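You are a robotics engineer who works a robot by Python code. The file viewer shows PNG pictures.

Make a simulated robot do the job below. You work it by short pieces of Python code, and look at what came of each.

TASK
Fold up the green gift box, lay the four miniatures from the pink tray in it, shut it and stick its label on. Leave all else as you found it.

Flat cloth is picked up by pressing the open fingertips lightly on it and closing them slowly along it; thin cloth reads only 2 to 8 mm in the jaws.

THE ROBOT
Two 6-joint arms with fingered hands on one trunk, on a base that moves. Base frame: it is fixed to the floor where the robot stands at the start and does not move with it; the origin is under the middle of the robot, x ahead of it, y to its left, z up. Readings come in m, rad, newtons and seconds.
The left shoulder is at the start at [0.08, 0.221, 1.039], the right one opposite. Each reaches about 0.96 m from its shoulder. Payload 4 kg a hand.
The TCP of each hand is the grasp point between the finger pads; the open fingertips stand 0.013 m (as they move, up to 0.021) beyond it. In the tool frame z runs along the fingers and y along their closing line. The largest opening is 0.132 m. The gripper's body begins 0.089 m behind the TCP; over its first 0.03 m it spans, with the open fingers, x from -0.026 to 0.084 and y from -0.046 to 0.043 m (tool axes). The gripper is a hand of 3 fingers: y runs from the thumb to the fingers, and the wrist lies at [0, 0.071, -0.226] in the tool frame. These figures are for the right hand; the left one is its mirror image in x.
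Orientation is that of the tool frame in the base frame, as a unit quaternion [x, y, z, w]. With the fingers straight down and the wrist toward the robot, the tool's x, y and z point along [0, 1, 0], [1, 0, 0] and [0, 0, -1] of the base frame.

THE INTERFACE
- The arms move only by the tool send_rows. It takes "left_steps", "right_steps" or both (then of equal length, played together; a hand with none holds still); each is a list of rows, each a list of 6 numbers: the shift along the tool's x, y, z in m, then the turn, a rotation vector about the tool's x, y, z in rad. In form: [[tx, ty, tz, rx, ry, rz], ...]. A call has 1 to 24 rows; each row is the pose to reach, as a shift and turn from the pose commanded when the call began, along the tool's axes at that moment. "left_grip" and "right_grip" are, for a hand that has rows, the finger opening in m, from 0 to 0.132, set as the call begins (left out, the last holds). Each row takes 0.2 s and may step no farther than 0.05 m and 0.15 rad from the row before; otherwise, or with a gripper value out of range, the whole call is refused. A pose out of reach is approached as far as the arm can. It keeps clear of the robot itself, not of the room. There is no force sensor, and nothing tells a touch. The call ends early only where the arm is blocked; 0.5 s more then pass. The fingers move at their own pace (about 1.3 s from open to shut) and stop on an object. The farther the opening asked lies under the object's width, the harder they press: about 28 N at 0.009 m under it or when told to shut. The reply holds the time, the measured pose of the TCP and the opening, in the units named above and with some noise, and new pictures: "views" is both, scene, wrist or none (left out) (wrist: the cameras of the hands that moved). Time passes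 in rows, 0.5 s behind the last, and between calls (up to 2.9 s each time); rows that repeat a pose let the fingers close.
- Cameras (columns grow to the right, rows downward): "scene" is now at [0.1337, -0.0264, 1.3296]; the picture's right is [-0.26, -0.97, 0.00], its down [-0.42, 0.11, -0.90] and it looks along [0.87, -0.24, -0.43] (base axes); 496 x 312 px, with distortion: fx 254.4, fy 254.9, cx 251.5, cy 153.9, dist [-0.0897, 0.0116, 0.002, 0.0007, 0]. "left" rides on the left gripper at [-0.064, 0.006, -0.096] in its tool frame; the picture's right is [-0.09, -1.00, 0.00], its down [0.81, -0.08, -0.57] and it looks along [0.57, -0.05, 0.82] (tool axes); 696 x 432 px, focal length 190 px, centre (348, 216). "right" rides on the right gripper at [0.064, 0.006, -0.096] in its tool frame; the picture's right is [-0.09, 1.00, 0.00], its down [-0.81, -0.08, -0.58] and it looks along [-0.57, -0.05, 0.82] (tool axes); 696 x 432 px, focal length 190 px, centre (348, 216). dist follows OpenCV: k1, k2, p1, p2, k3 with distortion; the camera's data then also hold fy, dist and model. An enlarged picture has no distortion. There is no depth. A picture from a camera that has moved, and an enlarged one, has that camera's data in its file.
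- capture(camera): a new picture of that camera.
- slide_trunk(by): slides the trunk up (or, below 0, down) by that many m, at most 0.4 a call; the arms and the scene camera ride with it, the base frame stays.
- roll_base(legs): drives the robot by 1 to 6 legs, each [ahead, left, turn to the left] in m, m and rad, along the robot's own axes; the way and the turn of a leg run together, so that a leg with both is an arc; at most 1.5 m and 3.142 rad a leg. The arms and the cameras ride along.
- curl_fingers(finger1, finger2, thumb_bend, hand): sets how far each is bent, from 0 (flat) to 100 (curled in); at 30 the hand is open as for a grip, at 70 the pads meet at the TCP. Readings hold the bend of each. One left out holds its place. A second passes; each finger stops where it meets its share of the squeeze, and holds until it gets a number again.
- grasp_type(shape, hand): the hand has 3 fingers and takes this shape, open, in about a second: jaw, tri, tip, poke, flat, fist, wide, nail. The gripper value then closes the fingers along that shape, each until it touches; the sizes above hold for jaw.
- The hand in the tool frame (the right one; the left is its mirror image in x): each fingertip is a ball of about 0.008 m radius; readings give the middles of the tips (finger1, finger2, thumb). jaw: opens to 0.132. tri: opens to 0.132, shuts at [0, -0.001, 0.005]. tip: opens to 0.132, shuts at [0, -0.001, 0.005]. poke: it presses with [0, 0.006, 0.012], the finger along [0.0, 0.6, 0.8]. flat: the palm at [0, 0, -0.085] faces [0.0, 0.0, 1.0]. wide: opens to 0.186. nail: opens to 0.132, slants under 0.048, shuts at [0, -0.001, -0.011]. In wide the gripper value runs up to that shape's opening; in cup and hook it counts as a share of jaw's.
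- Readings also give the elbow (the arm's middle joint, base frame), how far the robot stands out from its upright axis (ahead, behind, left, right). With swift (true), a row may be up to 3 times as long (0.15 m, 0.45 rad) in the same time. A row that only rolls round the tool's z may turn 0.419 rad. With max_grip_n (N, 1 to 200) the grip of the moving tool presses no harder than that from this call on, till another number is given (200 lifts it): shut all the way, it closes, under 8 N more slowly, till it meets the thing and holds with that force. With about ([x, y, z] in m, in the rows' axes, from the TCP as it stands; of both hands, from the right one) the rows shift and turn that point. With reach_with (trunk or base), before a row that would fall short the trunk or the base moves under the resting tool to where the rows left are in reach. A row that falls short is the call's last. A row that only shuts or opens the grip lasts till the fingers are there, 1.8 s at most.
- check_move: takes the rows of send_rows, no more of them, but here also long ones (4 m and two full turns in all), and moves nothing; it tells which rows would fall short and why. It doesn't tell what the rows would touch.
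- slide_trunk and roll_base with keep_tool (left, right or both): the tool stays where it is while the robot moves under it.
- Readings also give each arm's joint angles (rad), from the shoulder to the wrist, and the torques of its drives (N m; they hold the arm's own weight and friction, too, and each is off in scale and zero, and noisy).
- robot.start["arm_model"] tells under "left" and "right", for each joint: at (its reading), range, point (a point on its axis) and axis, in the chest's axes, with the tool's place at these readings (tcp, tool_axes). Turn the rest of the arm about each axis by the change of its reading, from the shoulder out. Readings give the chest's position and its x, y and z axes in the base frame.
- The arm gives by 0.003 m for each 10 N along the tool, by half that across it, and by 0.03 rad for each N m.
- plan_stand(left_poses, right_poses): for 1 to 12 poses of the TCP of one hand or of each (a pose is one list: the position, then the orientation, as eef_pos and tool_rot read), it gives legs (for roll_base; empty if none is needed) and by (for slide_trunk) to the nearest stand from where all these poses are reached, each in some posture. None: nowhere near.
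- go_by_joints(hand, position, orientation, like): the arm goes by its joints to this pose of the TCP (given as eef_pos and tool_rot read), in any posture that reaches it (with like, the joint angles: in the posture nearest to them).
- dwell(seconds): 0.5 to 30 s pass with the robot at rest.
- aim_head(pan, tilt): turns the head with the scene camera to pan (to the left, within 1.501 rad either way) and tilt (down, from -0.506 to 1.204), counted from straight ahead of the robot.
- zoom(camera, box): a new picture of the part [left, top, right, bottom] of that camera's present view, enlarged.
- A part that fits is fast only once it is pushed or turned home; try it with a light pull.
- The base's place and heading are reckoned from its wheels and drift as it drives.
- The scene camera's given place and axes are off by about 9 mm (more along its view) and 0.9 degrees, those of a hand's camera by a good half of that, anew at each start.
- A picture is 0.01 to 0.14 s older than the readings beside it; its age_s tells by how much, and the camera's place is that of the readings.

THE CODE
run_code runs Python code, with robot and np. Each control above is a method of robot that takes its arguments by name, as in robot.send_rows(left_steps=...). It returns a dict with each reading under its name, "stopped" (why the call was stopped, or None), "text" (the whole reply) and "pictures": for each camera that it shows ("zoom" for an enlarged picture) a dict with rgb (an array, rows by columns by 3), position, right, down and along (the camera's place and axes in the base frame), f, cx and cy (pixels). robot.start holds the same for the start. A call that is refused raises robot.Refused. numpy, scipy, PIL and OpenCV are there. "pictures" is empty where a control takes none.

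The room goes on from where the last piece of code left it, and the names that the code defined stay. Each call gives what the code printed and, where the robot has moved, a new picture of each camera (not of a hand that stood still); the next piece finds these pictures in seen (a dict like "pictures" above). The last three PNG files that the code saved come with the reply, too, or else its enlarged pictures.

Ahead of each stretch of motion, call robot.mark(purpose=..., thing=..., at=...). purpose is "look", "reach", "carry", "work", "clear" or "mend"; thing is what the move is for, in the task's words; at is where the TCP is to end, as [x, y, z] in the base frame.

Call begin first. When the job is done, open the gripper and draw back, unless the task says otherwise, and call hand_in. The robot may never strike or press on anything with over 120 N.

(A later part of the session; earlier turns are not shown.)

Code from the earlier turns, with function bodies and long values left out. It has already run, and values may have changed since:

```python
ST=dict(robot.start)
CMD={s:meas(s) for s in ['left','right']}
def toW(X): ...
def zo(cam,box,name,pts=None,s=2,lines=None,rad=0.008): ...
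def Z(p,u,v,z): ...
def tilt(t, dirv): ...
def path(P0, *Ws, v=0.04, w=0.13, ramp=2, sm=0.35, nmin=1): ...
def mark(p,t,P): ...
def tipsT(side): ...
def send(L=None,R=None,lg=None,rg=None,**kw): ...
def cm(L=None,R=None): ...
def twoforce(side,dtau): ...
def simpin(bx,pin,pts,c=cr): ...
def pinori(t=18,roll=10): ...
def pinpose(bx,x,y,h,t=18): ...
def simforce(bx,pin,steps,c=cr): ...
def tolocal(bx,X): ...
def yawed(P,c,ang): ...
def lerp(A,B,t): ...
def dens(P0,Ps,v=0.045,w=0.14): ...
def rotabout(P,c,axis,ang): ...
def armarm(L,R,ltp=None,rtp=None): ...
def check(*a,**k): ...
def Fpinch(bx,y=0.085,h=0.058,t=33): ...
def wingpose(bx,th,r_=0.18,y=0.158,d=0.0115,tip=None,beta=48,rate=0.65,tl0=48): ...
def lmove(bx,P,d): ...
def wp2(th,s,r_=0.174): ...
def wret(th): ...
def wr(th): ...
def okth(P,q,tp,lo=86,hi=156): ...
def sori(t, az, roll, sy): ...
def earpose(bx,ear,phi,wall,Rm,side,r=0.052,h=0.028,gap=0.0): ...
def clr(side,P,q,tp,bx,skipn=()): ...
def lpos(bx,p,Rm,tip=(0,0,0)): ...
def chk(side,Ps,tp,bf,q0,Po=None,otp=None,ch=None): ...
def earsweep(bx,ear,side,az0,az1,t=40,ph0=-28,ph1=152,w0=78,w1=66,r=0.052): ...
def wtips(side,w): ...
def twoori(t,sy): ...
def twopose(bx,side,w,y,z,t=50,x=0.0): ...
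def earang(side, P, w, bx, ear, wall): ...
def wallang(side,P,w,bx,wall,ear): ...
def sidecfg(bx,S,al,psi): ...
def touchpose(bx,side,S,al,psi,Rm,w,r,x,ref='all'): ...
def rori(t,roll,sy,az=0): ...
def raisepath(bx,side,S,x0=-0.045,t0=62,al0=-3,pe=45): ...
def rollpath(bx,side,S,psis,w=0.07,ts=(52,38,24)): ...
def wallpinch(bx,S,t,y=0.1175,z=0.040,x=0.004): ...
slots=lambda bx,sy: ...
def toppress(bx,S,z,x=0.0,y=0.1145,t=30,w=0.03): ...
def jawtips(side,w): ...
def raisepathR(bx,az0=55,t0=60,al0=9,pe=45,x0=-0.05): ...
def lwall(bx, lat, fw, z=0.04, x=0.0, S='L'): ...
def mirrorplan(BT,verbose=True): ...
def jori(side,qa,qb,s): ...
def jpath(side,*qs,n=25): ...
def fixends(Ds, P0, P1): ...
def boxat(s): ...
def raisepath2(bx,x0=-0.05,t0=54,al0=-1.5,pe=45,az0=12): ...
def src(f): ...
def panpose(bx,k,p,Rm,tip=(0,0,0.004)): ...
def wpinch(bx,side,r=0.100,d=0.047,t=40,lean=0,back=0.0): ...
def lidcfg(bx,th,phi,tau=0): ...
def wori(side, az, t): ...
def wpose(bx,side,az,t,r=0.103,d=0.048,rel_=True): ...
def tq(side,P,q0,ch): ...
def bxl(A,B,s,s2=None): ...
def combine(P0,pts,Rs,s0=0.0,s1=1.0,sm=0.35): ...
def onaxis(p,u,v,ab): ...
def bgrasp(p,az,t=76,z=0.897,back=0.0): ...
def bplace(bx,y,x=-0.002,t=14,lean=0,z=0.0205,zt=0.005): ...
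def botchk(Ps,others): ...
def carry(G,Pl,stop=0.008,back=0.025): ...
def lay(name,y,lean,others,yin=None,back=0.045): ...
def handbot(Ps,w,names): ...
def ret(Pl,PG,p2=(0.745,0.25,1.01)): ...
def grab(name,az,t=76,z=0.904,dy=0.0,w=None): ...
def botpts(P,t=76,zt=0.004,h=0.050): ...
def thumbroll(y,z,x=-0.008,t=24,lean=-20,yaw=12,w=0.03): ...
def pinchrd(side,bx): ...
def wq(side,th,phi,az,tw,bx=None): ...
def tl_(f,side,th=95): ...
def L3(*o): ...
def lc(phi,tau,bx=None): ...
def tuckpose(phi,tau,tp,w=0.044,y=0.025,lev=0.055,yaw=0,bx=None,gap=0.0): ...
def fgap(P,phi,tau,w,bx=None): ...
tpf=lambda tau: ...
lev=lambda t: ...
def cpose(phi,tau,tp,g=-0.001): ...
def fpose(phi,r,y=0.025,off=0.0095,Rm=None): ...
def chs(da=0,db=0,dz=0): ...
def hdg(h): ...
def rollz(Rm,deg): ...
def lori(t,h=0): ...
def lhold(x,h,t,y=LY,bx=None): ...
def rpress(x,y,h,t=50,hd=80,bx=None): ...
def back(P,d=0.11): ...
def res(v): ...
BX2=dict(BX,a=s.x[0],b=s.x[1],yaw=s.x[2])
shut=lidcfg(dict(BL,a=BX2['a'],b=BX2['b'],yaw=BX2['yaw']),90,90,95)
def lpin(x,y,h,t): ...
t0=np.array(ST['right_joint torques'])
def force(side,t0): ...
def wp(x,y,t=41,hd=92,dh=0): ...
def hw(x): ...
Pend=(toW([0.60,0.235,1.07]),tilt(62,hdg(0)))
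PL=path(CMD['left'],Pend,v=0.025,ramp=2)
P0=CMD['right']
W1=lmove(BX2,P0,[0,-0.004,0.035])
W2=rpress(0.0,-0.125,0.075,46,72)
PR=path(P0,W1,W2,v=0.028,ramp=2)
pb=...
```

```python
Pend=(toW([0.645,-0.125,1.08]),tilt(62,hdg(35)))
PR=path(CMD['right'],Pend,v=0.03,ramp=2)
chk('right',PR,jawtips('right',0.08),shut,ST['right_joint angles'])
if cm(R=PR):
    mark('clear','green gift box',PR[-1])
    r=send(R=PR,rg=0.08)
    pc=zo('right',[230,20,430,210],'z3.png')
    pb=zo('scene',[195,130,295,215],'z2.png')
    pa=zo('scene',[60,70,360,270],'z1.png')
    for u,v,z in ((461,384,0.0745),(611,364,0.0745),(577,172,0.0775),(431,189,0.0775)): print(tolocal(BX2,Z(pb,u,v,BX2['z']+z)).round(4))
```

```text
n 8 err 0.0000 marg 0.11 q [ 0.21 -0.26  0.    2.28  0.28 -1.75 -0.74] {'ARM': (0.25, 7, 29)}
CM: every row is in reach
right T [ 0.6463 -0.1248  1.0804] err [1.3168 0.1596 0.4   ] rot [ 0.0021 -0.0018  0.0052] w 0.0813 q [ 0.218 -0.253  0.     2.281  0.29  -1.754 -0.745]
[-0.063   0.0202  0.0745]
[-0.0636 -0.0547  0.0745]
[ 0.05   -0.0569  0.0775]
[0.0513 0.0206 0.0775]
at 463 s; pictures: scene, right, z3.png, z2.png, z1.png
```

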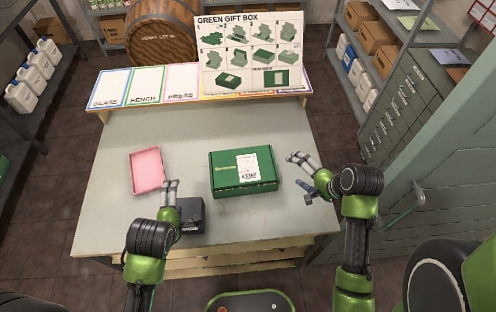

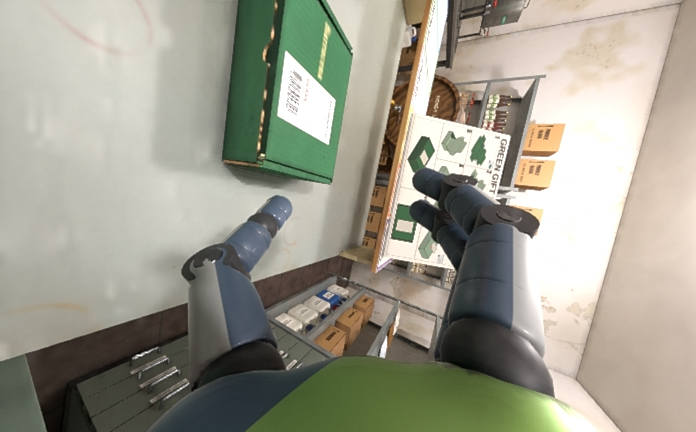

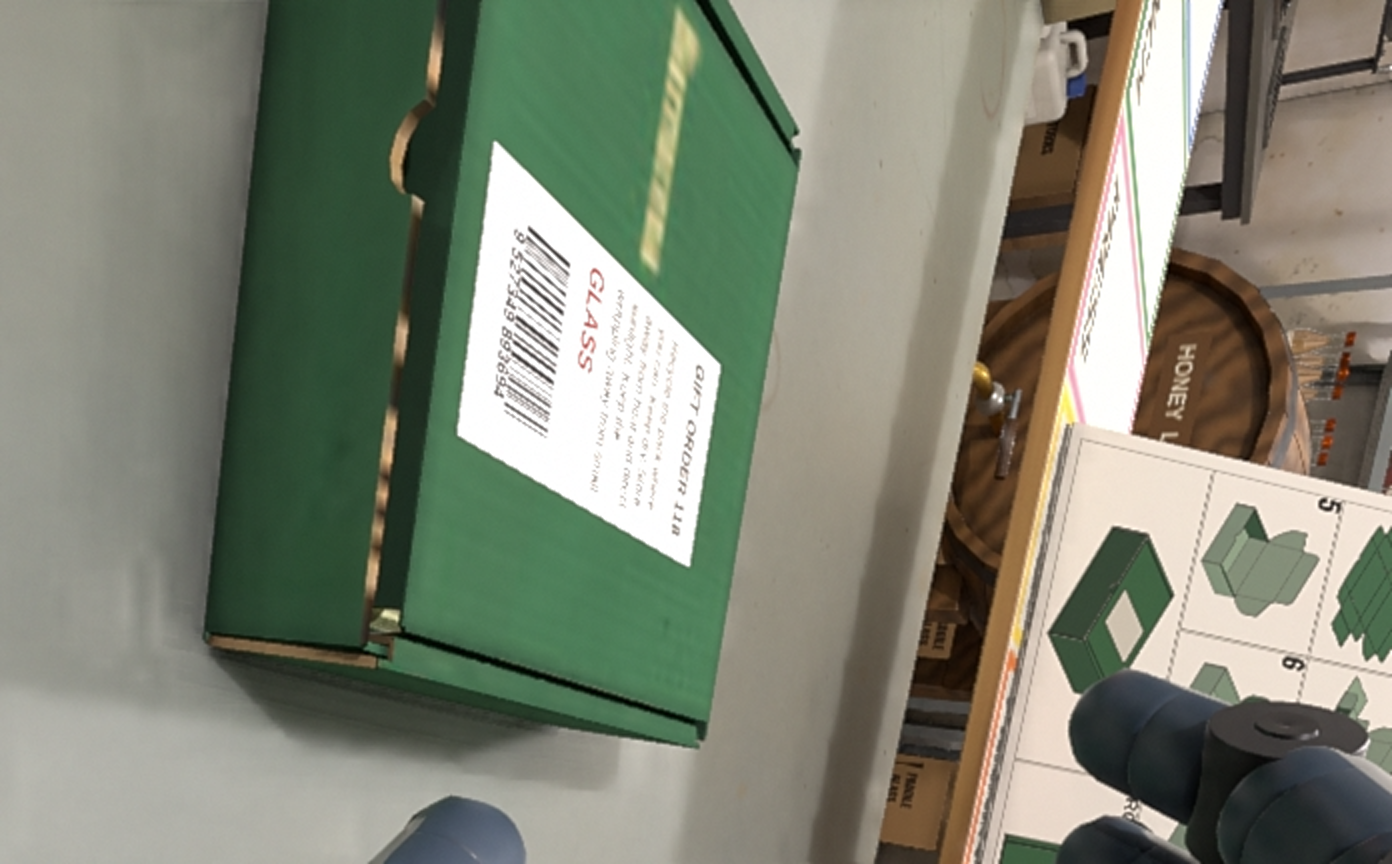

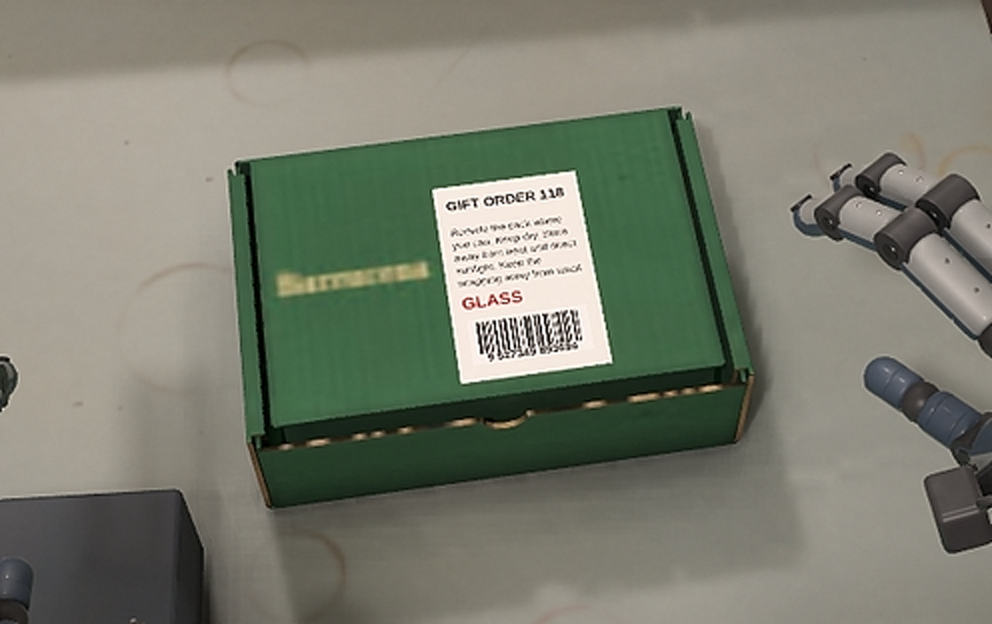

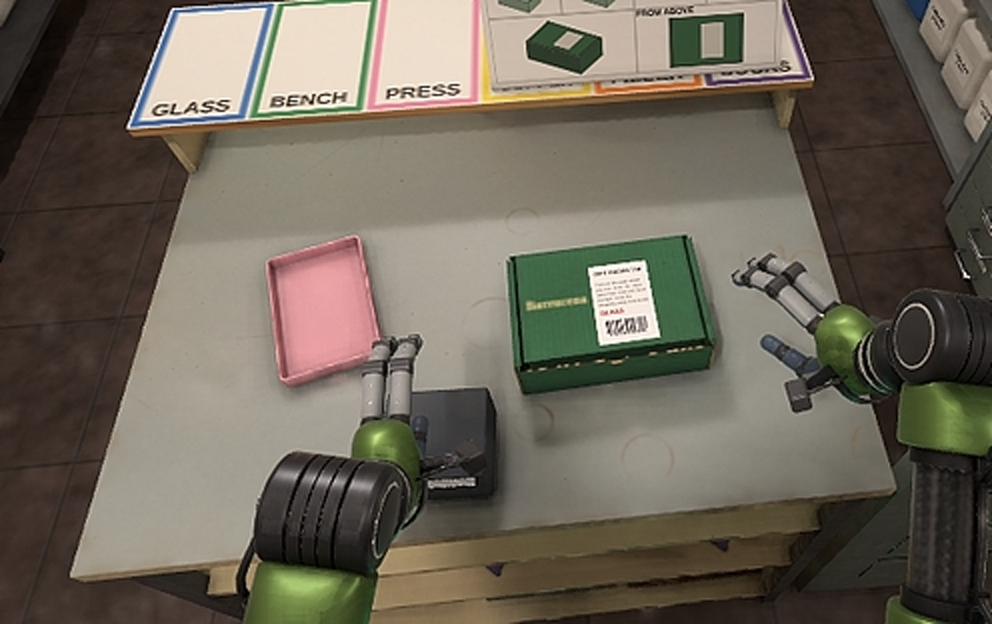

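Request:
hand_in()

```text
Handed in.
```

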